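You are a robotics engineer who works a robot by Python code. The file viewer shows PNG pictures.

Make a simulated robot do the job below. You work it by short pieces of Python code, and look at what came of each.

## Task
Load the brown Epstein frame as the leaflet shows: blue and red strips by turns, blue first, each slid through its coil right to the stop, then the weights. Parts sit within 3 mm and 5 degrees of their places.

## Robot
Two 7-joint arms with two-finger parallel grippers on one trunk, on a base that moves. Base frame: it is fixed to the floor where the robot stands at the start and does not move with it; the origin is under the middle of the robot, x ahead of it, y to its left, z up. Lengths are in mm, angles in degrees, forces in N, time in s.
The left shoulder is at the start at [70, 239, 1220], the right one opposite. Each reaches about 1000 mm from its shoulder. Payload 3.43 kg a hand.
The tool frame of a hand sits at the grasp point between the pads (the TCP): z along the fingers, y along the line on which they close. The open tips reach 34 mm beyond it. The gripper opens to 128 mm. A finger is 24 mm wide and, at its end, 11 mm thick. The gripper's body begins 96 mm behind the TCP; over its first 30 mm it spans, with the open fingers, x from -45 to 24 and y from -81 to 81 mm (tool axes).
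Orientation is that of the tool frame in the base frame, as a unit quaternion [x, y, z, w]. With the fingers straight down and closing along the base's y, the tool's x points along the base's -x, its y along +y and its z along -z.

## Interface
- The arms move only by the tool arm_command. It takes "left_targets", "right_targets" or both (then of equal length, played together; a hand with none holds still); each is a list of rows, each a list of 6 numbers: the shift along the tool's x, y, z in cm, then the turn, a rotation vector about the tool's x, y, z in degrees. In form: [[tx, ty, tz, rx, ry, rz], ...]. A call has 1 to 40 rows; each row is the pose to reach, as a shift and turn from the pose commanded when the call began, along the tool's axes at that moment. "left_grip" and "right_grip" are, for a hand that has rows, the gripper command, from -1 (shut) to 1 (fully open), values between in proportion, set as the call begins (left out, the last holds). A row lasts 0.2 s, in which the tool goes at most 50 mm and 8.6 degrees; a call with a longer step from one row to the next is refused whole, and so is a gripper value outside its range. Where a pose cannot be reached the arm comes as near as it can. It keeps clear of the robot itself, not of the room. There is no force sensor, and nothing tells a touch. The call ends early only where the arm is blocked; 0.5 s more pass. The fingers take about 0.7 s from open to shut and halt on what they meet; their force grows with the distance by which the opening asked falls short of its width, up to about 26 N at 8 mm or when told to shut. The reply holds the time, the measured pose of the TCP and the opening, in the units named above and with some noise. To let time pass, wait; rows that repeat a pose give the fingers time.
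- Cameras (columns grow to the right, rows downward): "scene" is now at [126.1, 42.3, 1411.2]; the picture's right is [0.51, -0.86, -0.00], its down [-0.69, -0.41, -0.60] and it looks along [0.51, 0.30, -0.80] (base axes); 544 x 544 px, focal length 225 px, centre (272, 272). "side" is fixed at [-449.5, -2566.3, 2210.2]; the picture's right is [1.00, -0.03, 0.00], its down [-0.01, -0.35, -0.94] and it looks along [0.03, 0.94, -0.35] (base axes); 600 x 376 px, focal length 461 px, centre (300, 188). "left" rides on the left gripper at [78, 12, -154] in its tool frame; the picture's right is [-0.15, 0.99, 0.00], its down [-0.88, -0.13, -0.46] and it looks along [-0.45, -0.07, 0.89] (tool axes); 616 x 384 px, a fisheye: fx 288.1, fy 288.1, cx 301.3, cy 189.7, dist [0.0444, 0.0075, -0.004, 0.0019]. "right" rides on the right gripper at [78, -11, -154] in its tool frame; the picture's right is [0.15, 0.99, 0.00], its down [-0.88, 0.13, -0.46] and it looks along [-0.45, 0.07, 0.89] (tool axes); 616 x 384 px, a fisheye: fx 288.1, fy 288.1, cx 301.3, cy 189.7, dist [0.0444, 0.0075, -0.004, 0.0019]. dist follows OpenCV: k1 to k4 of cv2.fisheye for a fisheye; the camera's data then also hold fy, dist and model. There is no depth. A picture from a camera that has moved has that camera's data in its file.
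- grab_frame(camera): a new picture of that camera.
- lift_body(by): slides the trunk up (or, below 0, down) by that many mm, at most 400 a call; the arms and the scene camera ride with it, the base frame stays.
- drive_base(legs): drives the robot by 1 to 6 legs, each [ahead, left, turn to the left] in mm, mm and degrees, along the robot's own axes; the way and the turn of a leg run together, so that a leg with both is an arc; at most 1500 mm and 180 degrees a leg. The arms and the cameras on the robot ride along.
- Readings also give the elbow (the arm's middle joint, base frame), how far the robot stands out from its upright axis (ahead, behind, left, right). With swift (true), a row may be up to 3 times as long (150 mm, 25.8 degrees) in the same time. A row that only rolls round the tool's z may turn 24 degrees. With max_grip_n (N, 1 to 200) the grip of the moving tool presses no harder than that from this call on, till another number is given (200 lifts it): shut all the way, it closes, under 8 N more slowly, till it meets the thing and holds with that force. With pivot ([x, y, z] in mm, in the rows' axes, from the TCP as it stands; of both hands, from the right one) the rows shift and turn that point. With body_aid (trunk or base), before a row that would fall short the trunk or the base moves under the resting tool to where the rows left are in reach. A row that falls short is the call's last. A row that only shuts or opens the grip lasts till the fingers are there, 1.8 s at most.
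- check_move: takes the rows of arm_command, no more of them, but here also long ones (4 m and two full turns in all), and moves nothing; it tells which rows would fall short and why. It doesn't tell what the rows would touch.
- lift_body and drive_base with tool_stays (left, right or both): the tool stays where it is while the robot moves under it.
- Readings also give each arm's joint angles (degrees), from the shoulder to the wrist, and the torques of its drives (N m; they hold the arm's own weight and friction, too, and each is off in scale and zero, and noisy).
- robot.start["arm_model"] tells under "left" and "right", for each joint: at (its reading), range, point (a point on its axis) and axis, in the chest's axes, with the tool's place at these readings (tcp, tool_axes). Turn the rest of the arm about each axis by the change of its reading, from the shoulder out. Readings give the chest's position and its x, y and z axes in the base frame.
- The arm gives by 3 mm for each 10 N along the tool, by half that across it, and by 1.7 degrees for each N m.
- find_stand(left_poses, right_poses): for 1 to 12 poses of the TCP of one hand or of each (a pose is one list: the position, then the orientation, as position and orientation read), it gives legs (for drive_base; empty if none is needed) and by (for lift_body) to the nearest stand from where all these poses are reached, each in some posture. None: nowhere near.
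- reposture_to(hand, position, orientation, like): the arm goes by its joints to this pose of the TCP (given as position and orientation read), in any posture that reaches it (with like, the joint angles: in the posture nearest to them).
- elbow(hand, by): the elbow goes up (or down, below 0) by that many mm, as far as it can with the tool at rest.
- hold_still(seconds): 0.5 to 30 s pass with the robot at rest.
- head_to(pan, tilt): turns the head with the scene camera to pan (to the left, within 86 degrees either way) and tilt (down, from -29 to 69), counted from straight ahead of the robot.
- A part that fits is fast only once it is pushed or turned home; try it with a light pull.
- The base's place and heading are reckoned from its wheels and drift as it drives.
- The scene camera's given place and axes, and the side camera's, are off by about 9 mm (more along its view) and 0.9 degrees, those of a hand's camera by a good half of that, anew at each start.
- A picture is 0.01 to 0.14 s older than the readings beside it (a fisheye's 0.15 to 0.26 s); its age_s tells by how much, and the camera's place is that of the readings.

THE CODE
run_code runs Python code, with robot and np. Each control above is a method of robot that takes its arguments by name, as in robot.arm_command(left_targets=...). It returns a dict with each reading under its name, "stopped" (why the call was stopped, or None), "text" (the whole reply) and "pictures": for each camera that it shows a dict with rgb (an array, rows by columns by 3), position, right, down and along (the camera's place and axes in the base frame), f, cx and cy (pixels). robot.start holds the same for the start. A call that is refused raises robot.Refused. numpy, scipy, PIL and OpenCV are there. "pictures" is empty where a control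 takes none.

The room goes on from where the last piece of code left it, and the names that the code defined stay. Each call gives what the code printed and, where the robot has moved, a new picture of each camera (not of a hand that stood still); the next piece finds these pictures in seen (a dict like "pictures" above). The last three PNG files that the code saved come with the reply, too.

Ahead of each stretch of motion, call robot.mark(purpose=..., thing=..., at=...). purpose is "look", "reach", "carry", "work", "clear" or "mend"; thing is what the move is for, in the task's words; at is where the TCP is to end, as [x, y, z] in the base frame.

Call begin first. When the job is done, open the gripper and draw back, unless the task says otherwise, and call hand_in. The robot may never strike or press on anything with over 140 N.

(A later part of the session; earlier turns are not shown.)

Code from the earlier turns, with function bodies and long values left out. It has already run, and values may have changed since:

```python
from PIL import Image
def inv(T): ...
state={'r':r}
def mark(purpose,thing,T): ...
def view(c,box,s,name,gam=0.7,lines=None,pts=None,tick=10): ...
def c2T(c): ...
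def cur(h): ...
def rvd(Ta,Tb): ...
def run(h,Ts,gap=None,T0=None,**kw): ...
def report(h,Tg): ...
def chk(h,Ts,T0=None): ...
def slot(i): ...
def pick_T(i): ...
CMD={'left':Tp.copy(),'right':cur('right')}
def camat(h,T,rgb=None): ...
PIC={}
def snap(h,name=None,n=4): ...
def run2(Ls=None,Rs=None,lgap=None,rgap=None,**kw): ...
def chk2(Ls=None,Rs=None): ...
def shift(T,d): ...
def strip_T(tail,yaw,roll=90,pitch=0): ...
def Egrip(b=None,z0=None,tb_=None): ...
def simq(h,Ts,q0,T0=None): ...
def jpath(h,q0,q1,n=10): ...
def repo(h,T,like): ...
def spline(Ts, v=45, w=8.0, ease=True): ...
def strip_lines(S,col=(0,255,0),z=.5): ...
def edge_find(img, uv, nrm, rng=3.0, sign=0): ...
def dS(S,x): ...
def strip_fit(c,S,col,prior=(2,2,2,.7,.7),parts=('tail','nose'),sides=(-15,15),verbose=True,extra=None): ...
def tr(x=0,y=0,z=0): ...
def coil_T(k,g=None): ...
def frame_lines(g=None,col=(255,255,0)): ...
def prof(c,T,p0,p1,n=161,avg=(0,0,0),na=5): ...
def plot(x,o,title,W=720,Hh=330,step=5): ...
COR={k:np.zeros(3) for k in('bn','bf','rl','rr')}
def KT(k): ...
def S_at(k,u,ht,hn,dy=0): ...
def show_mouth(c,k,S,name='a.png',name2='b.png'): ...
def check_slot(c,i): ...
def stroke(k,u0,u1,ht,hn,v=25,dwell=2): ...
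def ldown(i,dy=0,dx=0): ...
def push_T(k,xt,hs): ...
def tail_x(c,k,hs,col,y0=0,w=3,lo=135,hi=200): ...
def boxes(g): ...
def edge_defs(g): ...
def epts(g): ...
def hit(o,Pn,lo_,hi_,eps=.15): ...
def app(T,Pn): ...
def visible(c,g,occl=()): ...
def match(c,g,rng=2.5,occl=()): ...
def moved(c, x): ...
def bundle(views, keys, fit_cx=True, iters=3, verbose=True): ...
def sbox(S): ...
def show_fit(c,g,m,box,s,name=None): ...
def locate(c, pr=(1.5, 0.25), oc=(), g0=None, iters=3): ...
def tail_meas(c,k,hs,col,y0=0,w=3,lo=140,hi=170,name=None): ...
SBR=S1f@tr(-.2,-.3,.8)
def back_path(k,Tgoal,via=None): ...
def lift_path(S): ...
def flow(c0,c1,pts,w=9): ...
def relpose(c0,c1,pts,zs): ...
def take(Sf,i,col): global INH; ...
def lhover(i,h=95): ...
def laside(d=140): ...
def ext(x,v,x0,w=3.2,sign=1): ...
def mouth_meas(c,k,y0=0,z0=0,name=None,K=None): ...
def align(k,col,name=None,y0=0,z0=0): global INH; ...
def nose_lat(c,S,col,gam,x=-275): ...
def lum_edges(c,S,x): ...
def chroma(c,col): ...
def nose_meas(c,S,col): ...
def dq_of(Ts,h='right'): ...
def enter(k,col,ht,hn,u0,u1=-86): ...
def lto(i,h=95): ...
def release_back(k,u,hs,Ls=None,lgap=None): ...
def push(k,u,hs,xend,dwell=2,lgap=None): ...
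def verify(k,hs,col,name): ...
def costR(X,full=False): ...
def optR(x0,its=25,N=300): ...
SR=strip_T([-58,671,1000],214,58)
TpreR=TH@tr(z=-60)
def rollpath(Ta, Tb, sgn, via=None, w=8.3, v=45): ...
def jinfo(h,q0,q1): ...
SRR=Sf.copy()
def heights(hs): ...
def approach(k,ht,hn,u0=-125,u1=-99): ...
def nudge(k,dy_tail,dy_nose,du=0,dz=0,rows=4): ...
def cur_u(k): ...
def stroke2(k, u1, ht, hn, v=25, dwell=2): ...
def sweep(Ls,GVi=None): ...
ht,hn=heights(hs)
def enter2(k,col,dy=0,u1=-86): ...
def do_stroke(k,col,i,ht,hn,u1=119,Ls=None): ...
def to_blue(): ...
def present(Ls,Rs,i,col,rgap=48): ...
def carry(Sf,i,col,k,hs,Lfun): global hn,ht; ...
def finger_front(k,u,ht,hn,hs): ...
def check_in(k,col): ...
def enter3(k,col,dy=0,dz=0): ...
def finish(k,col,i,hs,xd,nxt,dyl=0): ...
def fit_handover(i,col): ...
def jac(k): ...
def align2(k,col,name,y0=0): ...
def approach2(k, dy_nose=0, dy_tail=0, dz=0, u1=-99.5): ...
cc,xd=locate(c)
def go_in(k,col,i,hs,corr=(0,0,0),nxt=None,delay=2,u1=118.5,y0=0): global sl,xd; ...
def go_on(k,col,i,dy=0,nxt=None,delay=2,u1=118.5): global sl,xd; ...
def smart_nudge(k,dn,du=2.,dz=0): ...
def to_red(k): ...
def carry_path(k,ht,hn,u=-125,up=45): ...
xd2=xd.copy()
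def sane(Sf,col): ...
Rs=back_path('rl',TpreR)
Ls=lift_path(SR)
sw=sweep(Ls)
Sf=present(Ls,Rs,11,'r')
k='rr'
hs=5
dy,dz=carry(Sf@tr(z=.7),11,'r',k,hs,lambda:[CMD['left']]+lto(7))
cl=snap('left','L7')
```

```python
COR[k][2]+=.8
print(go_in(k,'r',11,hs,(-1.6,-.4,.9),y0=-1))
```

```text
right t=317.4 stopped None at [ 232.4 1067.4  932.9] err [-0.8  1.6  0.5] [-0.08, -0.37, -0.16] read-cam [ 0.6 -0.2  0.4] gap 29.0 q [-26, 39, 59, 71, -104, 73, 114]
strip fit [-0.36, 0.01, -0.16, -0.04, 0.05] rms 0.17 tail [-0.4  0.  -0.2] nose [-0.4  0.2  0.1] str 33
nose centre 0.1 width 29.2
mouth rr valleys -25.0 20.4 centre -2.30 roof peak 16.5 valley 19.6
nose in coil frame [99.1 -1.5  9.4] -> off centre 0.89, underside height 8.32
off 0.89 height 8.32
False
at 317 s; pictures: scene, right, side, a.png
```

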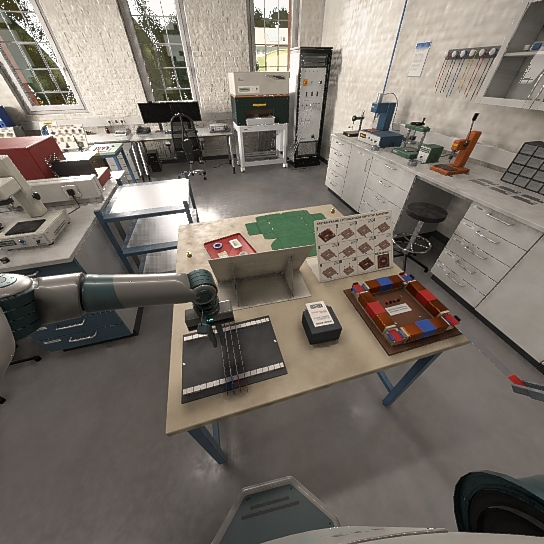

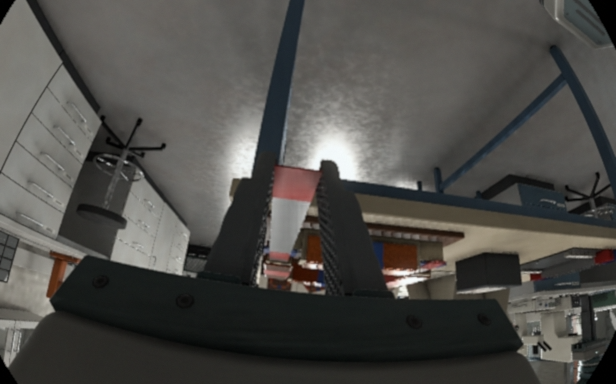

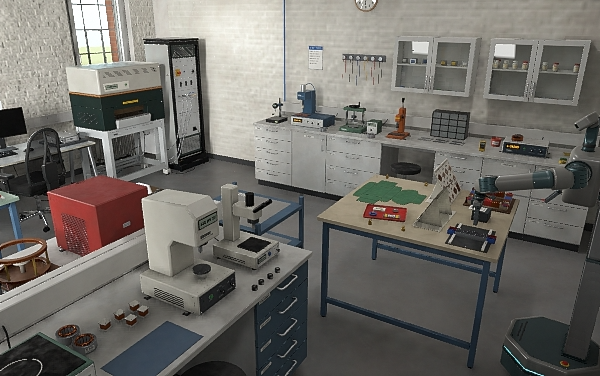

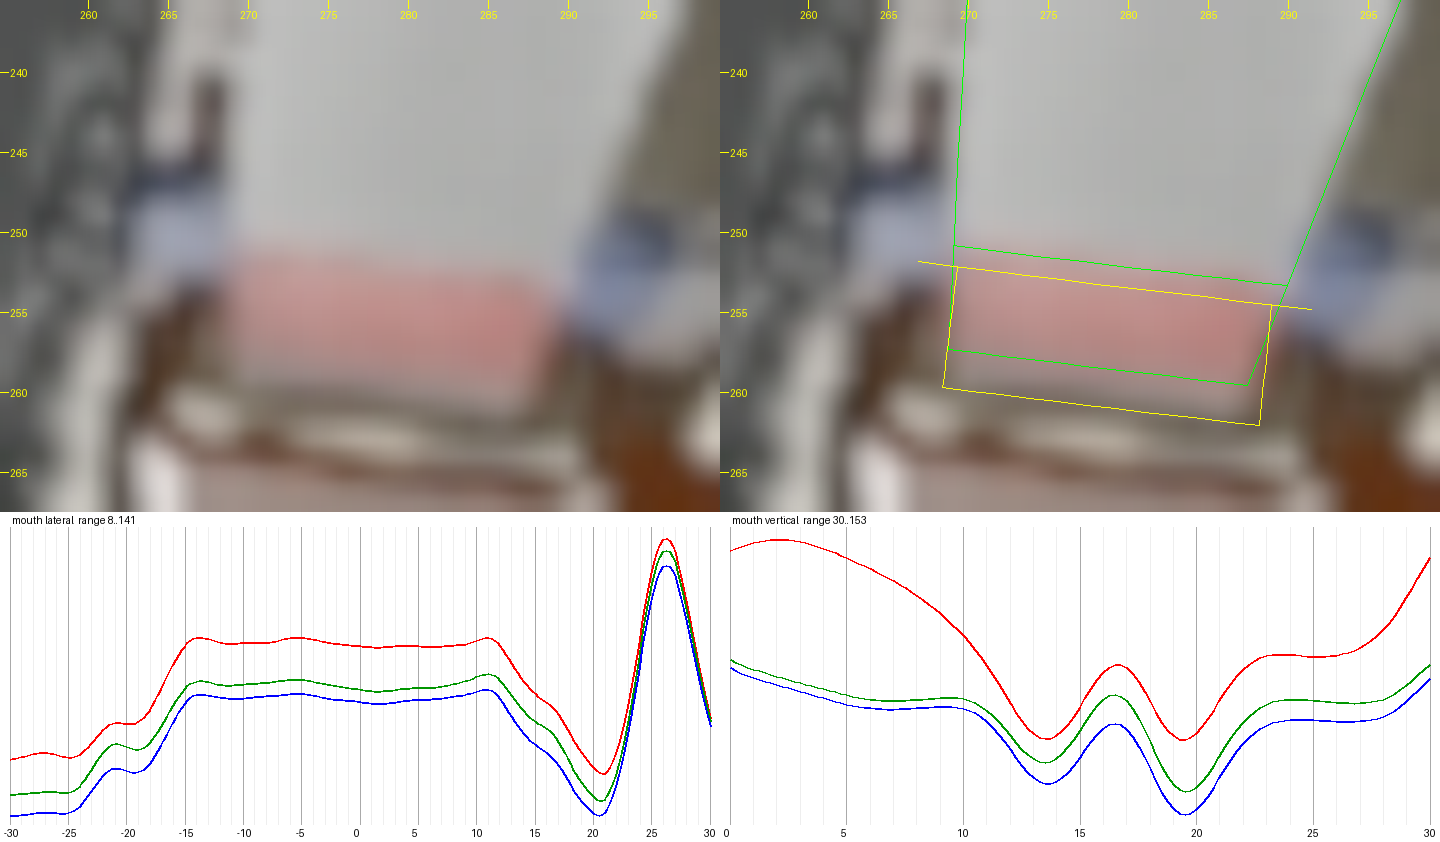

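```python
smart_nudge(k,-0.8,1.8,0)
off,hgt,dy,dz=align2(k,'r','A11c',-2);print(off,hgt)
if abs(off)<.7 and hs+1.5<hgt<10.1:
    COR[k][1]+=-.5;print(go_on(k,'r',11,0))
```

```text
cost 0.04 tail -0.24
right t=318.1 stopped None at [ 231.  1066.1  932.9] err [-0.4  0.4  0.5] [0.02, -0.4, -0.3] read-cam [ 1.7  0.2 -0.8] gap 29.0 q [-26, 39, 59, 71, -104, 73, 114]
strip fit [-0.42, -0.02, -0.23, 0.02, 0.03] rms 0.20 tail [-0.4 -0.  -0.2] nose [-0.4 -0.1 -0.1] str 33
nose centre -0.06 width 29.3
mouth rr valleys -25.0 20.1 centre -2.44 roof peak 15.6 valley 18.9
nose in coil frame [96.9 -2.4  9.4] -> off centre 0.00, underside height 8.98
7.34777431312672e-05 8.976779511758107
right t=319.2 stopped None at [ 220.2 1064.4  932.4] err [-0.3 -1.4  0.1] [-0.06, -0.27, -0.33] read-cam [ 1.5 -1.   0.5] gap 29.0 q [-25, 39, 58, 71, -104, 72, 115]
strip fit [0.44, -0.01, 0.0, 0.01, 0.16] rms 0.33 tail [ 0.4 -0.   0. ] nose [ 0.4 -0.1  0.8] str 26
mouth rr valleys -23.4 20.9 centre -1.26 roof peak 16.8 valley 20.1
slip 0.4 lag 0.4 [-3.03, 19.82, 7.99, 8.46, 0.56, -0.74, -0.24]
right t=321.7 stopped None at [  16.8 1069.3  930.4] err [ 0.8 -0.3 -2. ] [-0.04, -0.25, 0.16] read-cam [-0.6  0.2  0.4] gap 29.0 q [1, 45, 35, 60, -115, 66, 124]
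strip fit [0.54, -0.01, 0.03, -0.04, 0.2] rms 0.20 tail [ 0.5 -0.   0. ] nose [0.5 0.2 1.1] str 25
slip [ 0.5 -0.   0. ]
locate 106 med 0.30 [-0.03, -2.5, -1.43, 0.17, -0.01, -0.06]
real tail [182.5   0.6   7.2] nose [-117.5    1.2    9. ] [8.73, 24.22, 6.85, 8.98, 0.39, -1.04, -0.15]
True
at 322 s; pictures: scene, right, side, b.png, a.png
```

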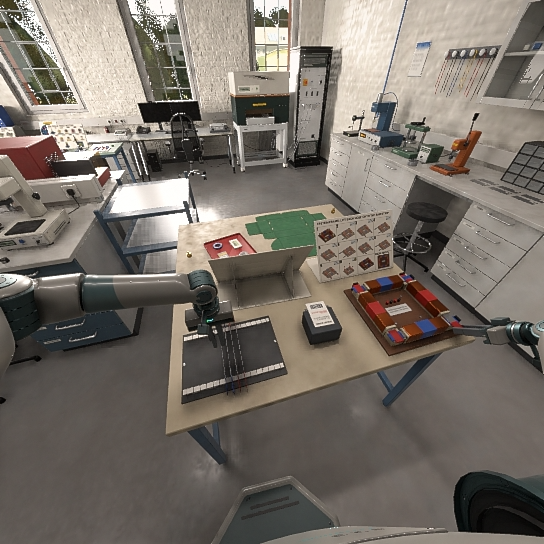

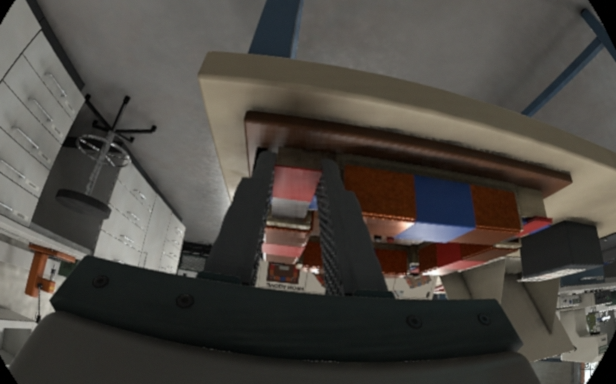

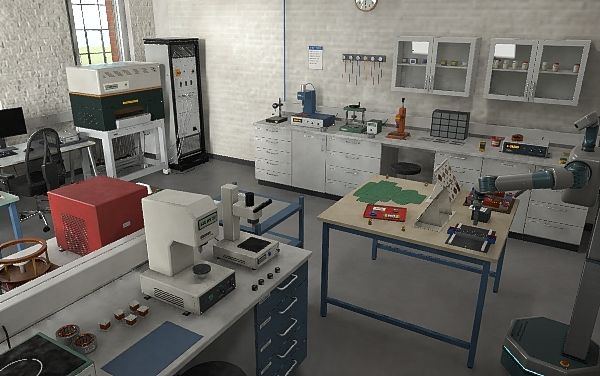

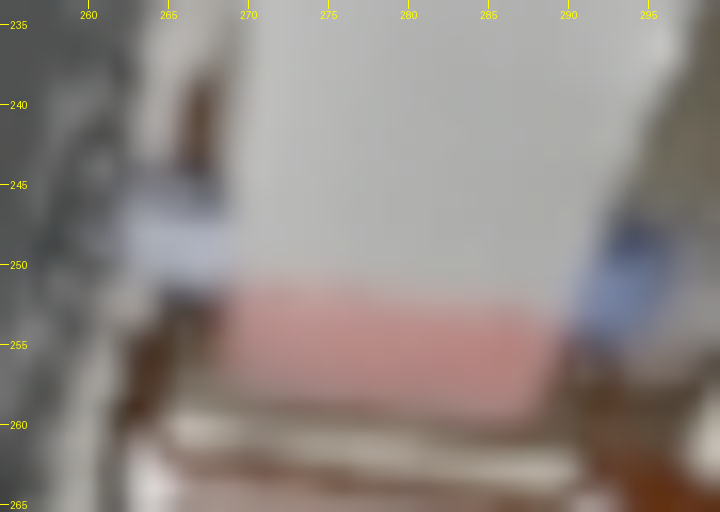

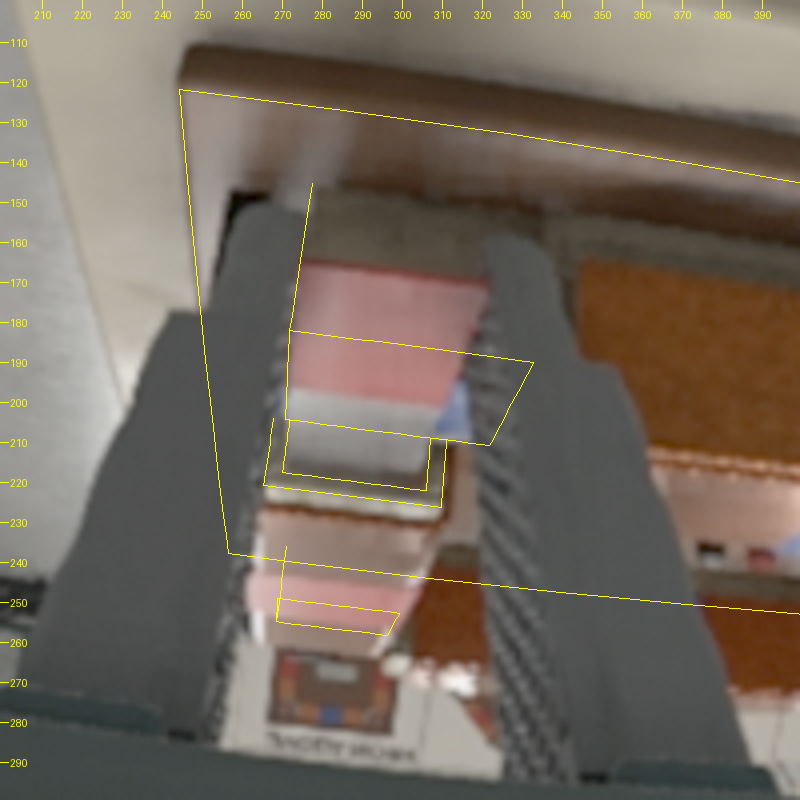

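```python
xd2=xd.copy();xd2[0]=-0.5
xe=finish(k,'r',11,hs,xd2,7)
```

```text
COR x 0.15637632991184508 u 118.21745675529198
left t=323.2 stopped None at [-163.5  192.2  909.1] err [-1.3 -0.  -0.9] [0.08, -0.14, -0.12] read-cam [-1.6  1.5  0.3] gap 12.3 q [72, 23, -109, 90, 72, -65, 78]
right t=323.2 stopped None at [  40.7 1070.4  936.7] err [-1.7  1.3 -1.9] [-0.1, 0.14, -0.3] read-cam [ 1.7 -1.3  1. ] gap 41.4 q [-4, 45, 38, 64, -113, 68, 125]
left t=326.1 stopped None at [-163.5  192.   909.1] err [-1.3 -0.2 -0.9] [0.08, -0.1, -0.03] read-cam [-1.7  1.5  0.3] gap 0.3 q [72, 23, -109, 90, 72, -65, 78]
right t=326.1 stopped None at [   1.6 1071.4  938.7] err [1.9 1.6 0.1] [-0.38, -0.34, -0.14] read-cam [ 1.  -1.8  0.7] gap 12.2 q [4, 45, 34, 59, -116, 67, 125]
left gap 0.3
locate 123 med 0.31 [1.44, -2.58, -0.53, -0.12, 0.11, -0.36]
TAIL rr 155.9 torques [12.2, 21.31, 5.44, 10.33, 1.0, -1.68, -0.17]
at 326 s; pictures: scene, right, left, side, b.png, a.png
```

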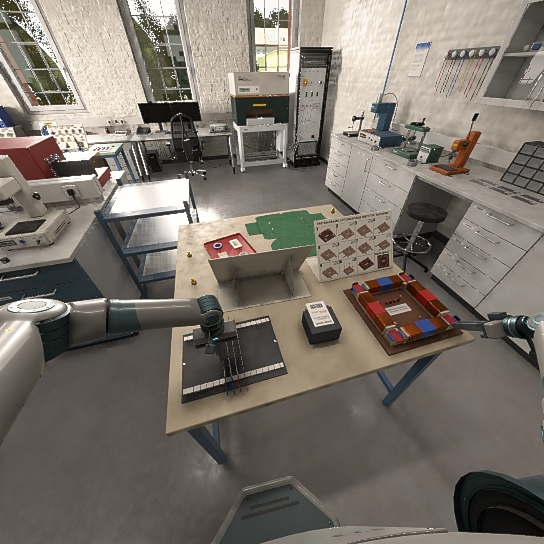

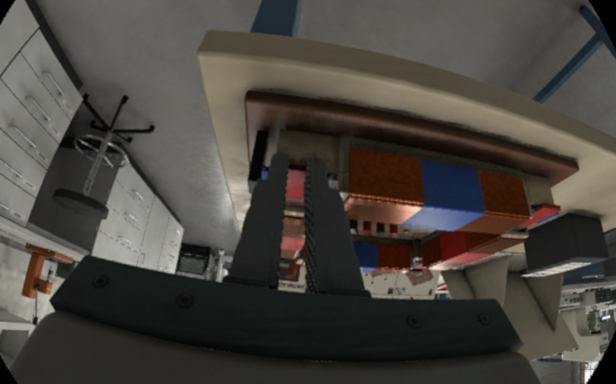

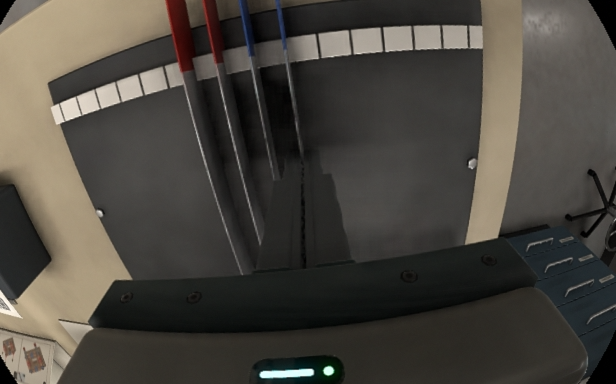

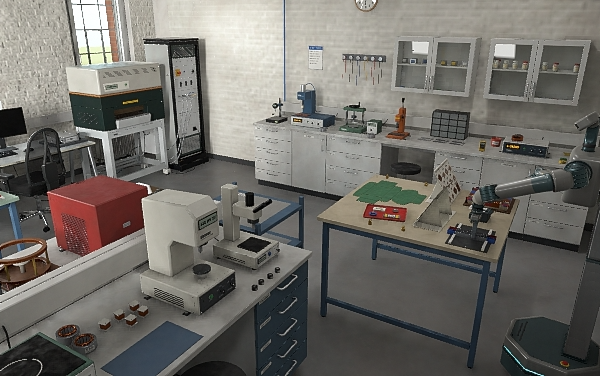

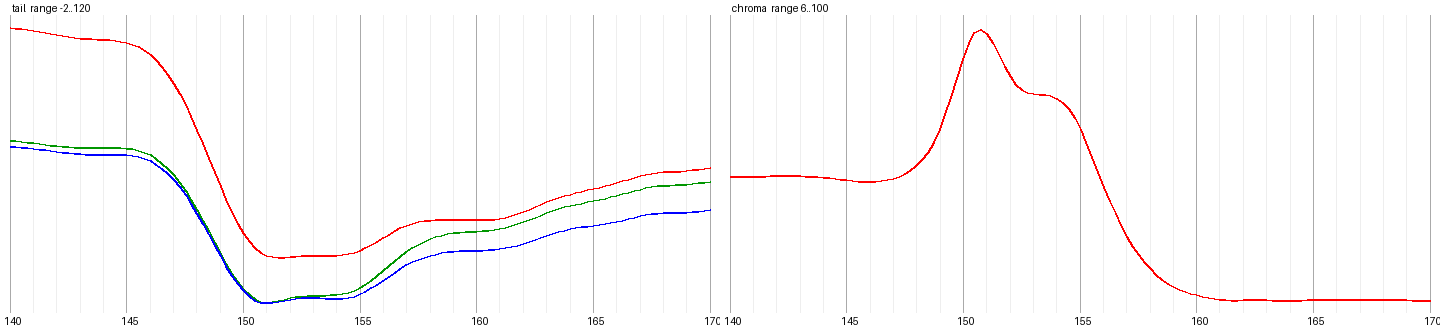

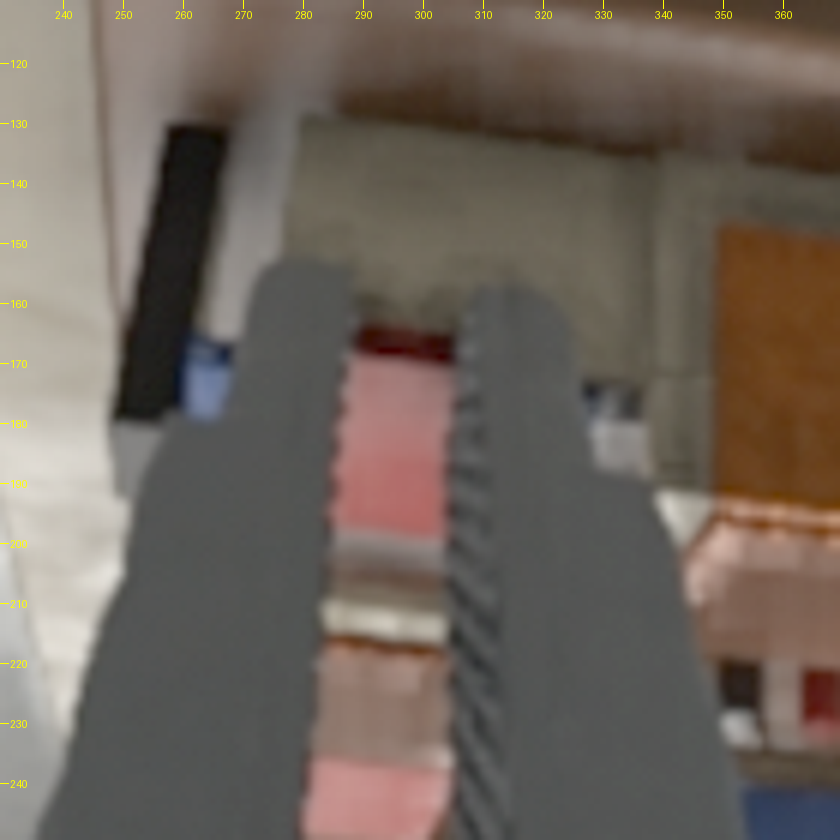

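```python
Ls,Rs=to_blue()
c=snap('right','O3',n=6);c['gap']=48
cc,xd=locate(c);PIC['O3c']=cc
view(cc,(190,0,490,200),5,'b.png',.7)
Sf=present(Ls,Rs,7,'b')
```

```text
right t=327.7 stopped None at [  60.4 1028.  1070.2] err [ 0.8 -0.7  1.6] [0.23, -0.02, -0.13] read-cam [-0.7 -0.3  0.5] gap 48.4 q [-13, 46, 48, 89, -114, 81, 144]
dev 68 sink 23 lowest tip [-135.  822. 1021.] leftmost [-194.  664. 1027.] wrist/elbow min n -164.0 min z 1152.0
right t=334.0 stopped None at [-138.7  786.3 1102.9] err [ 1.3  1.3 -0.1] [-0.09, 0.02, 0.18] read-cam [-0.2 -1.3  0.2] gap 48.4 q [92, 52, -115, 100, -120, 94, -42]
16 13 (array([  83.,    4., -117.,  130., -142.,  101.,  -35.]), 12, np.float64(0.0), array([ -56.,  518., 1361.]))
locate 223 med 0.40 [-0.34, -0.92, 1.37, -0.27, -0.12, 0.14]
left t=338.4 stopped None at [-212.2  267.4 1013. ] err [0.4 0.3 1.1] [0.26, -0.1, -0.03] read-cam [-0.5  0.2  0. ] gap 0.3 q [46, 24, -63, 57, 141, -70, -15]
right t=338.4 stopped None at [ -44.8  255.5 1071.2] err [-2.1  1.2 -1.2] [0.05, -0.15, -0.23] read-cam [0.7 0.5 0.7] gap 48.4 q [86, 2, -119, 130, -141, 99, -31]
strip fit [2.01, 3.58, 0.52, 0.55, -0.25] rms 0.12 tail [2.  3.6 0.5] nose [ 2.   0.7 -0.8] str 40
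strip fit [0.59, 0.03, 0.39, 0.01, -0.05] rms 0.11 tail [0.6 0.  0.4] nose [ 0.6 -0.   0.1] str 40
from nominal [2.6 3.6 0.9] [-0.1 -0.2  0.6]
at 338 s; pictures: scene, right, left, side, b.png, a.png
```

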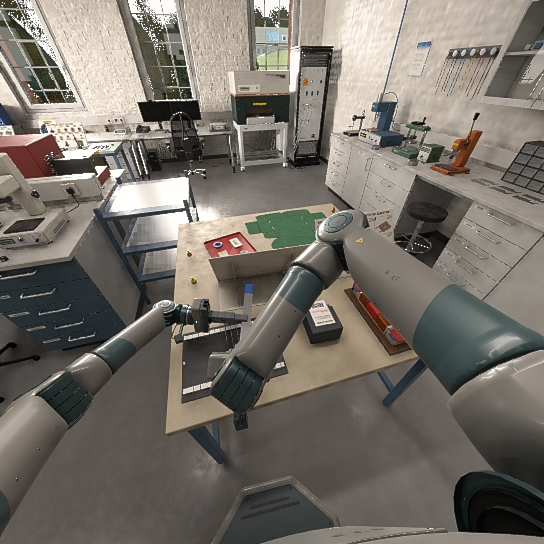

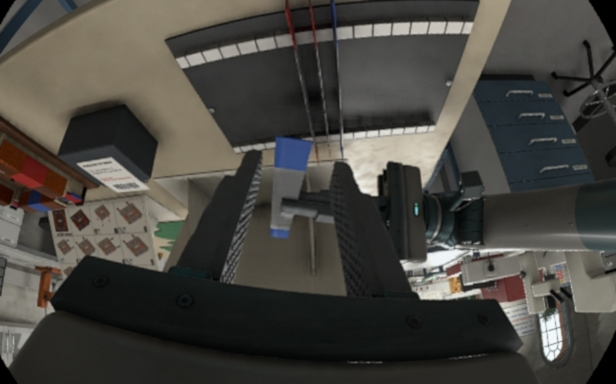

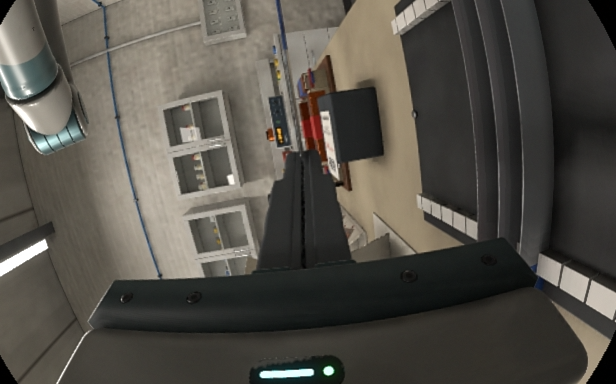

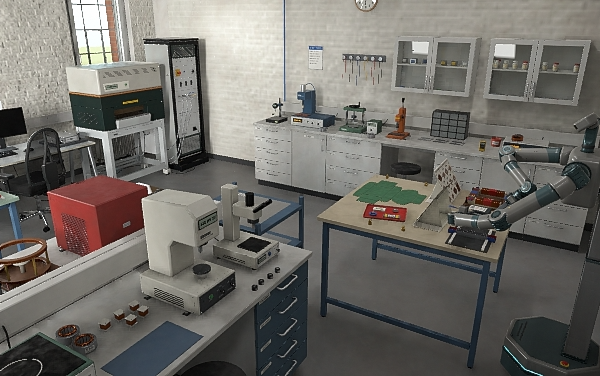

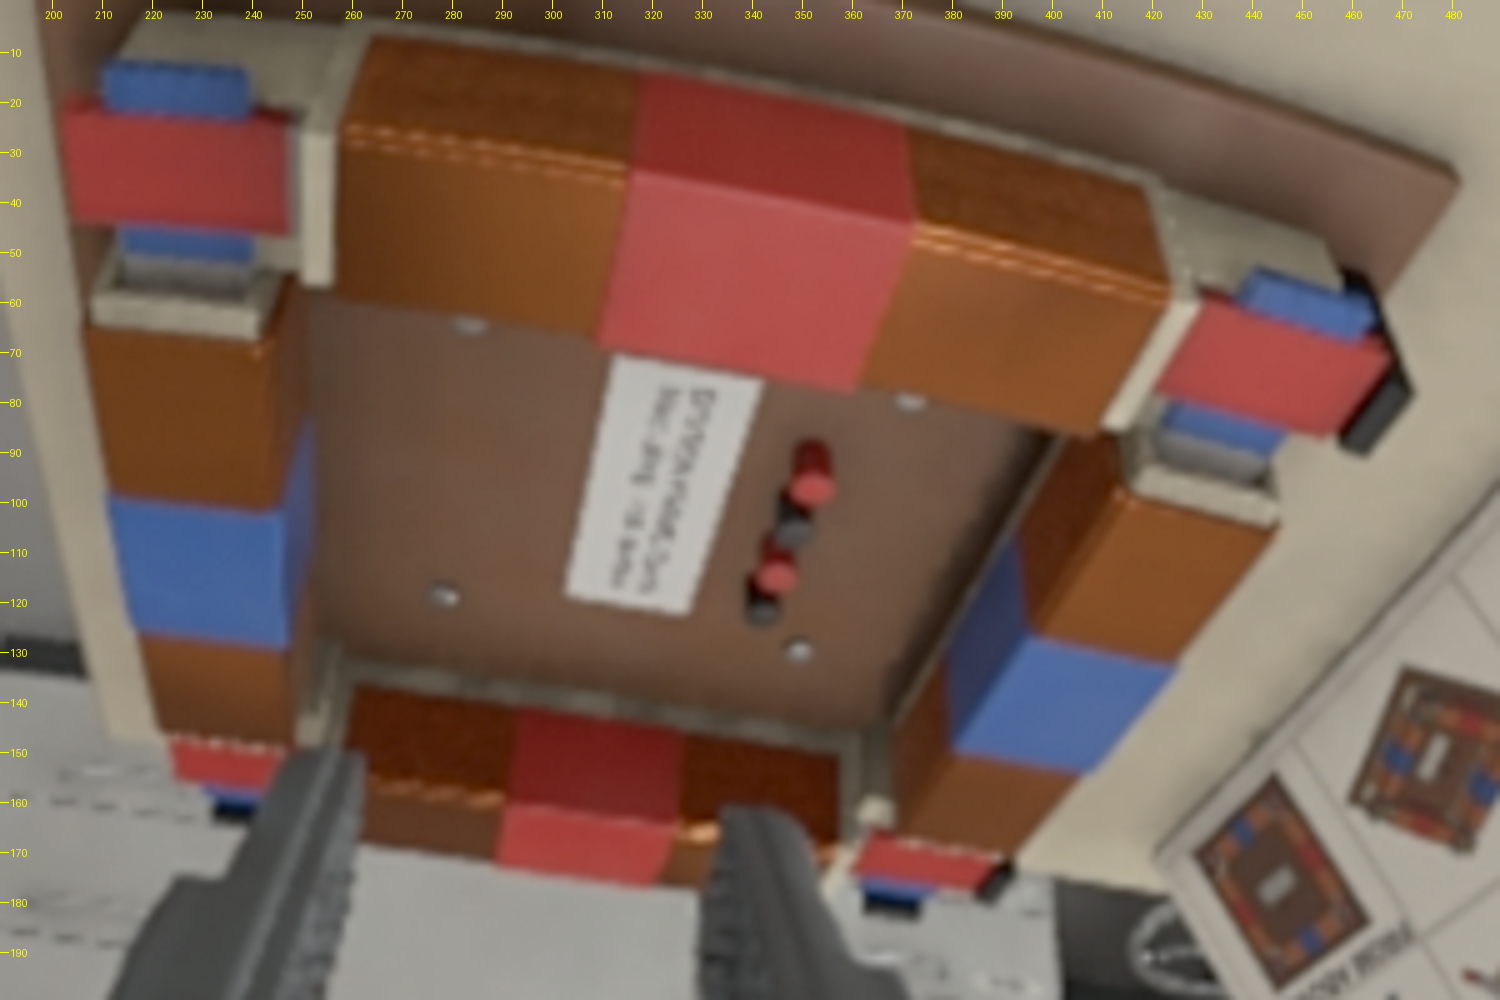

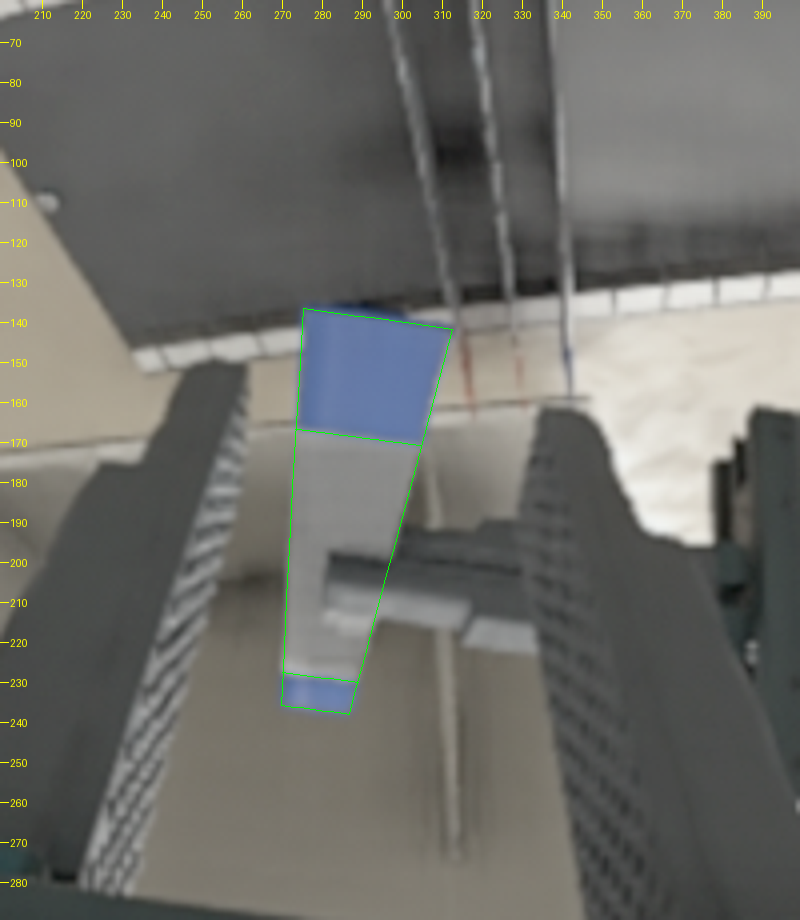

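```python
k='bn';hs=6
print(COR[k])
dy,dz=carry(Sf@tr(z=.8),7,'b',k,hs,laside);print(dy,dz)
print(finger_front(k,118,ht,hn,hs))
```

```text
[-1.5  0.3  0.1]
right t=339.5 stopped None at [ -77.4  262.7 1027.2] err [-0.9  1.6  0.5] [0.21, -0.02, -0.25] read-cam [ 1.1 -1.9 -0. ] gap 48.4 q [83, 4, -123, 123, -146, 92, -35]
right t=340.7 stopped None at [ -77.9  264.6 1026. ] err [-1.4  3.4 -0.8] [0.28, -0.21, -0.18] read-cam [ 0.8 -2.8  1.1] gap 29.0 q [83, 5, -123, 123, -146, 92, -35]
left t=341.2 stopped None at [-213.   267.1 1012.6] err [-0.4 -0.1  0.7] [0.26, -0.31, 0.23] read-cam [1.2 0.2 1.4] gap 12.0 q [46, 24, -63, 57, 141, -70, -15]
strip fit [0.78, 0.01, -1.32, 0.19, -0.13] rms 0.23 tail [ 0.8  0.  -1.3] nose [ 0.8 -1.  -2. ] str 35
[[ -71.  279. 1008. -360.  359. 1006.]
 [ -65.  321.  998. -327.  468.  992.]
 [ -63.  357.  990. -278.  566.  982.]
 [ -60.  393.  981. -214.  650.  973.]
 [ -57.  429.  972. -140.  717.  967.]
 [ -53.  465.  964.  -61.  765.  963.]
 [ -52.  495.  917.  -47.  795.  918.]
 [ -52.  515.  917.  -47.  815.  918.]
 [ -52.  519.  917.  -47.  819.  918.]]
left t=345.4 stopped None at [-248.5  135.7 1031.1] err [ 2.3  1.8 -0.3] [0.3, -0.29, 0.19] read-cam [-2.1 -1.4 -0.7] gap 12.0 q [49, 29, -58, 46, 141, -86, -18]
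right t=345.4 stopped None at [-50.5 521.8 932.7] err [ 1.5  1.8 -1. ] [-0.02, 0.04, -0.02] read-cam [-0.3 -1.9 -0.2] gap 29.0 q [74, 23, -120, 104, -118, 98, -2]
strip fit [-0.2, -0.1, -0.04, 0.01, -0.1] rms 0.24 tail [-0.2 -0.1 -0. ] nose [-0.2 -0.1 -0.6] str 34
nose centre 0.04 width 30.1
mouth bn valleys -23.2 20.9 centre -1.12 roof peak 16.3 valley 20.1
nose in coil frame [124.8  -0.1   9.9] -> off centre 1.01, underside height 8.65
-1.1425832138060934 0.7920934819536569
finger front below the stack top 152.1, lowest -7.9
at 345 s; pictures: scene, right, left, side, a.png
```

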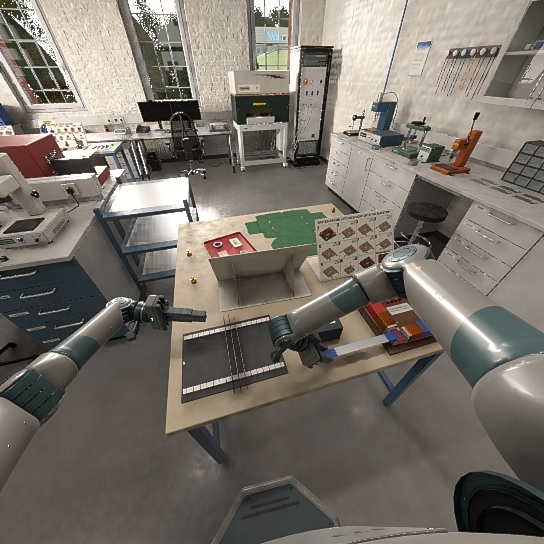

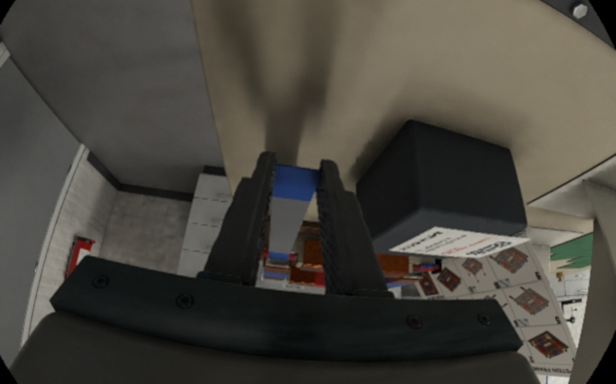

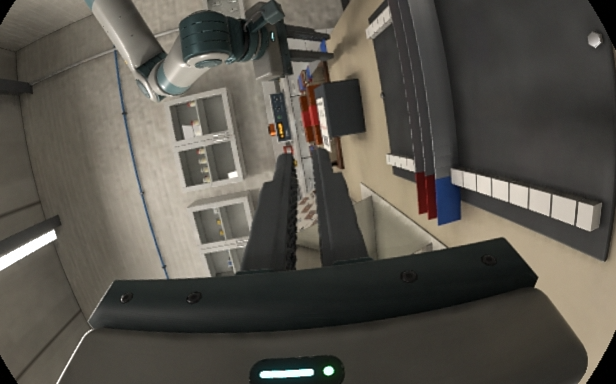

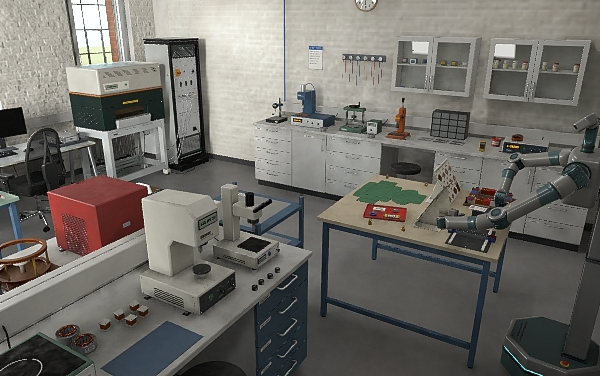

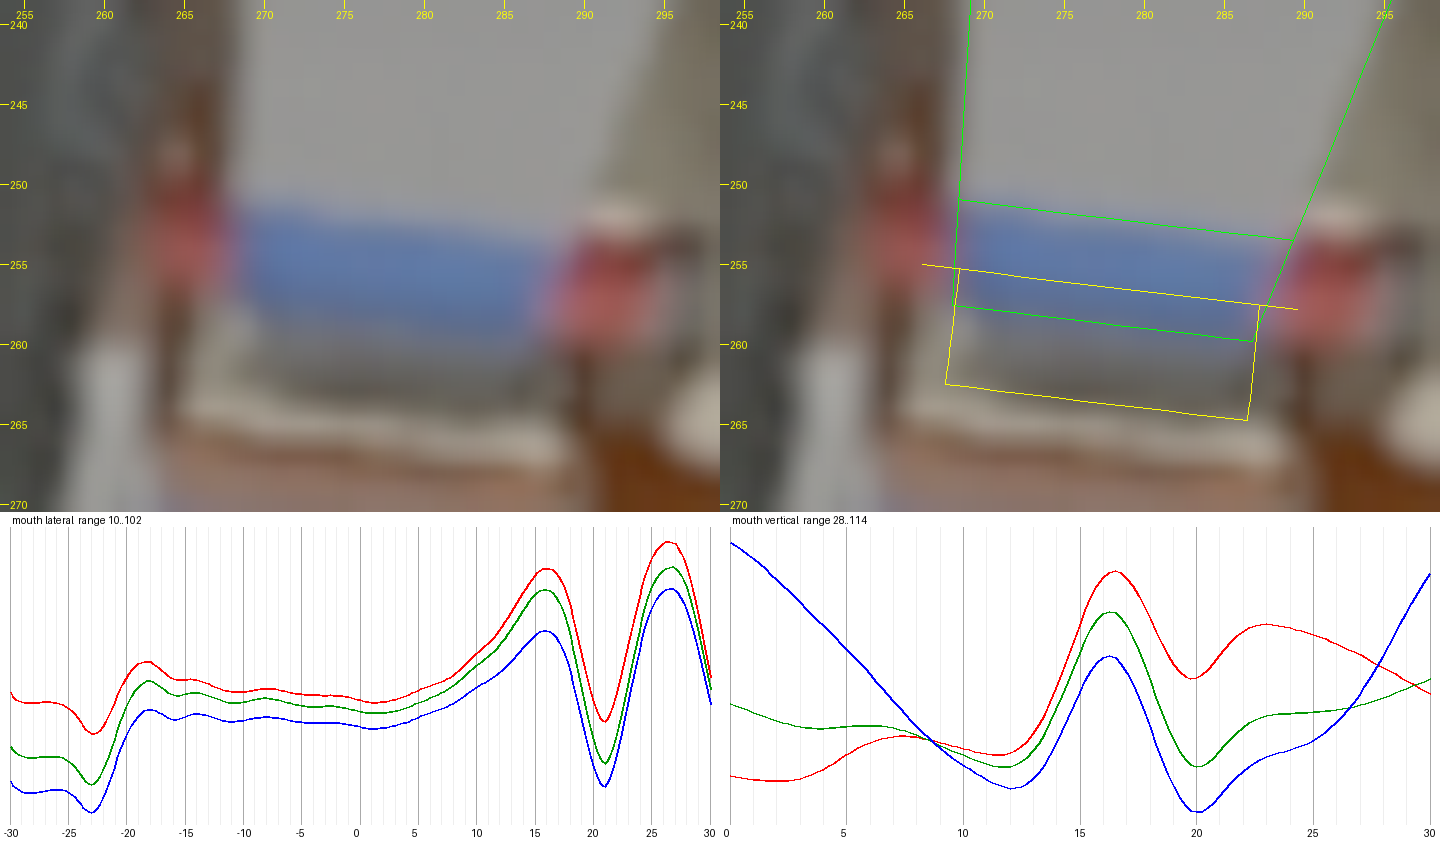

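```python
COR[k][2]+=.3
print(go_in(k,'b',7,hs,(-.4,-.2,0.2),8,u1=118))
```

```text
right t=346.8 stopped None at [-51.4 545.7 933.5] err [ 0.4  0.5 -0.3] [-0.08, -0.0, -0.08] read-cam [-1.2 -0.5 -0.6] gap 29.0 q [75, 26, -121, 105, -119, 97, -4]
strip fit [-0.18, -0.04, -0.17, -0.04, 0.12] rms 0.26 tail [-0.2 -0.  -0.2] nose [-0.2  0.2  0.5] str 34
nose centre 0.0 width 30.0
mouth bn valleys -21.9 21.6 centre -0.17 roof peak 15.4 valley 19.3
nose in coil frame [99.3 -0.4 10.3] -> off centre -0.20, underside height 9.83
off -0.20 height 9.83
right t=347.8 stopped None at [-52.7 558.3 934. ] err [-1.1 -0.3  0.1] [0.01, -0.1, -0.04] read-cam [ 0.4 -0.8  1.5] gap 29.0 q [75, 28, -122, 106, -120, 96, -4]
strip fit [-0.13, 0.01, -0.2, 0.03, 0.26] rms 0.25 tail [-0.1  0.  -0.2] nose [-0.1 -0.2  1.2] str 29
mouth bn valleys -22.1 21.7 centre -0.18 roof peak 15.4 valley 19.1
slip -0.1 lag 0.8 [25.15, -0.92, 8.18, 3.75, -0.34, 0.65, -0.18]
left t=351.9 stopped None at [-162.3  213.7 1005.8] err [-0.5  0.5  0.8] [-0.09, 0.12, -0.27] read-cam [-0.9  1.2  0.5] gap 12.0 q [75, 24, -98, 98, 74, -78, 81]
right t=351.9 stopped None at [-48.7 766.1 931.7] err [-1.   3.6 -1.4] [-0.06, -0.04, -0.21] read-cam [ 0.4 -1.3 -0.7] gap 29.0 q [78, 50, -125, 102, -131, 84, -23]
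strip fit [-1.06, -0.01, -0.39, 0.01, 0.08] rms 0.20 tail [-1.1 -0.  -0.4] nose [-1.1 -0.1  0. ] str 23
slip [-1.1 -0.  -0.4]
locate 111 med 0.22 [-0.56, -1.0, -1.63, 0.1, -0.22, -0.23]
real tail [180.5  -0.2   7.5] nose [-119.5    0.9    8.8] [22.42, 0.08, 8.17, 2.47, -0.61, 0.59, -0.24]
slot 8 top edge y [-1.  -1.1 -1.2] expected lean -0.7 paint edge 0.5
True
at 352 s; pictures: scene, right, left, side, b.png, a.png
```

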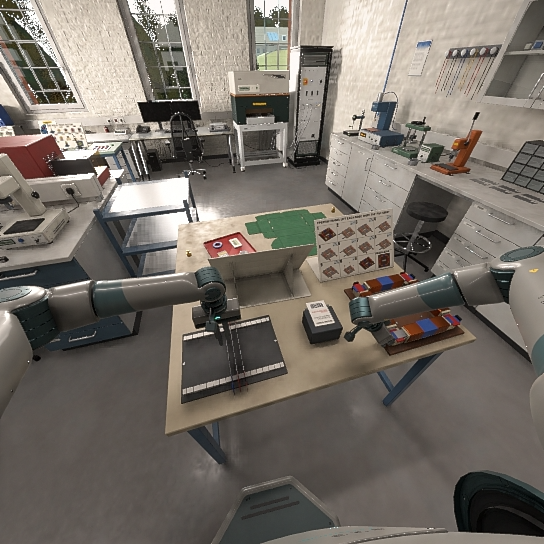

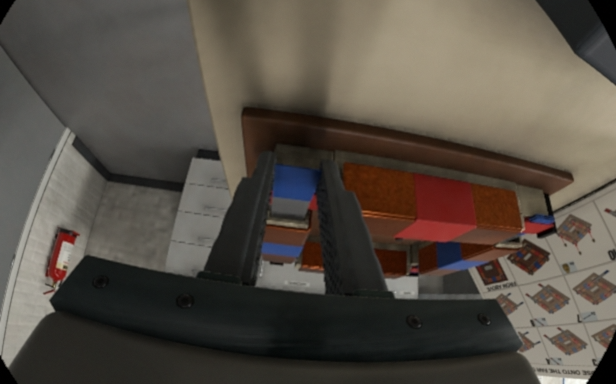

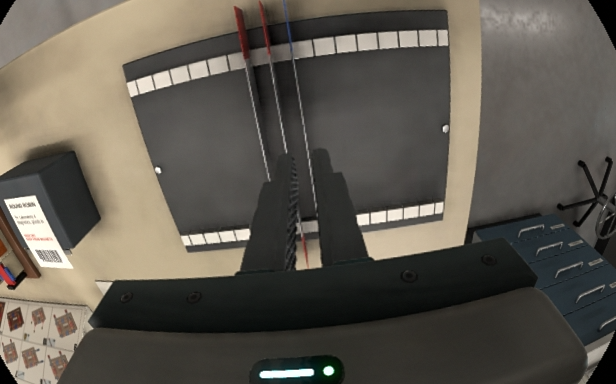

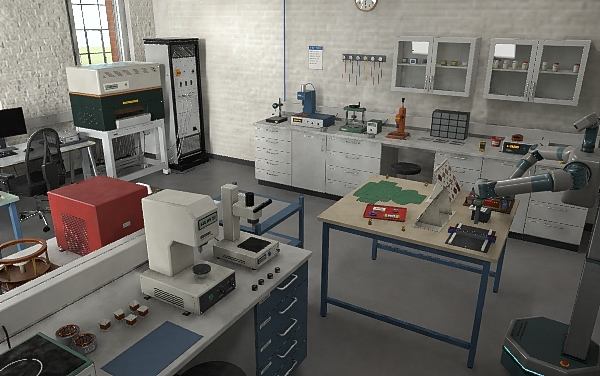

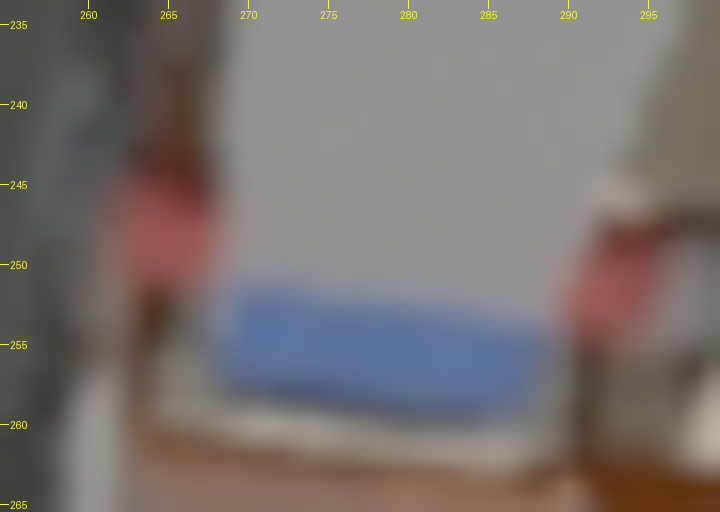

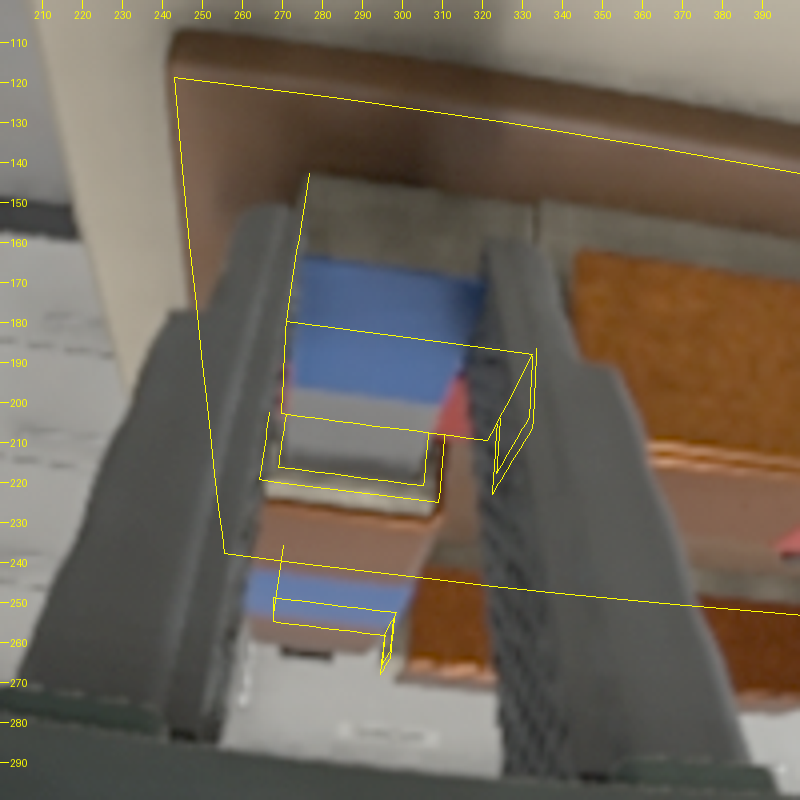

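```python
xe=finish(k,'b',7,hs,xd,8)
```

```text
COR x -1.3086932523357908 u 118.15676326490996
left t=353.4 stopped None at [-162.6  212.2  911.4] err [-0.8 -1.   1.4] [-0.16, 0.1, -0.17] read-cam [ 0.2 -0.2  0.4] gap 12.0 q [68, 22, -102, 90, 68, -71, 78]
right t=353.4 stopped None at [-50.  735.8 940.6] err [-1.6  2.1  1.1] [-0.04, -0.12, -0.37] read-cam [ 2.2 -0.4 -0.2] gap 41.1 q [78, 48, -124, 105, -129, 87, -21]
left t=355.6 stopped None at [-161.6  214.2  912.3] err [0.2 1.  2.3] [0.39, 0.08, 0.04] read-cam [-1.3 -0.  -1.3] gap 0.0 q [68, 22, -101, 90, 68, -71, 78]
right t=355.6 stopped None at [-48.6 776.3 939.5] err [-1.1 -0.1  0. ] [-0.07, -0.14, 0.13] read-cam [1.9 0.6 1. ] gap 12.2 q [78, 52, -125, 103, -131, 84, -25]
left gap 0.0
locate 131 med 0.23 [-1.07, -2.98, -0.43, 0.3, -0.33, 0.07]
TAIL bn 158.8 torques [20.66, 1.93, 7.79, 1.52, -0.84, 0.43, -0.2]
at 356 s; pictures: scene, right, left, side, b.png, a.png
```

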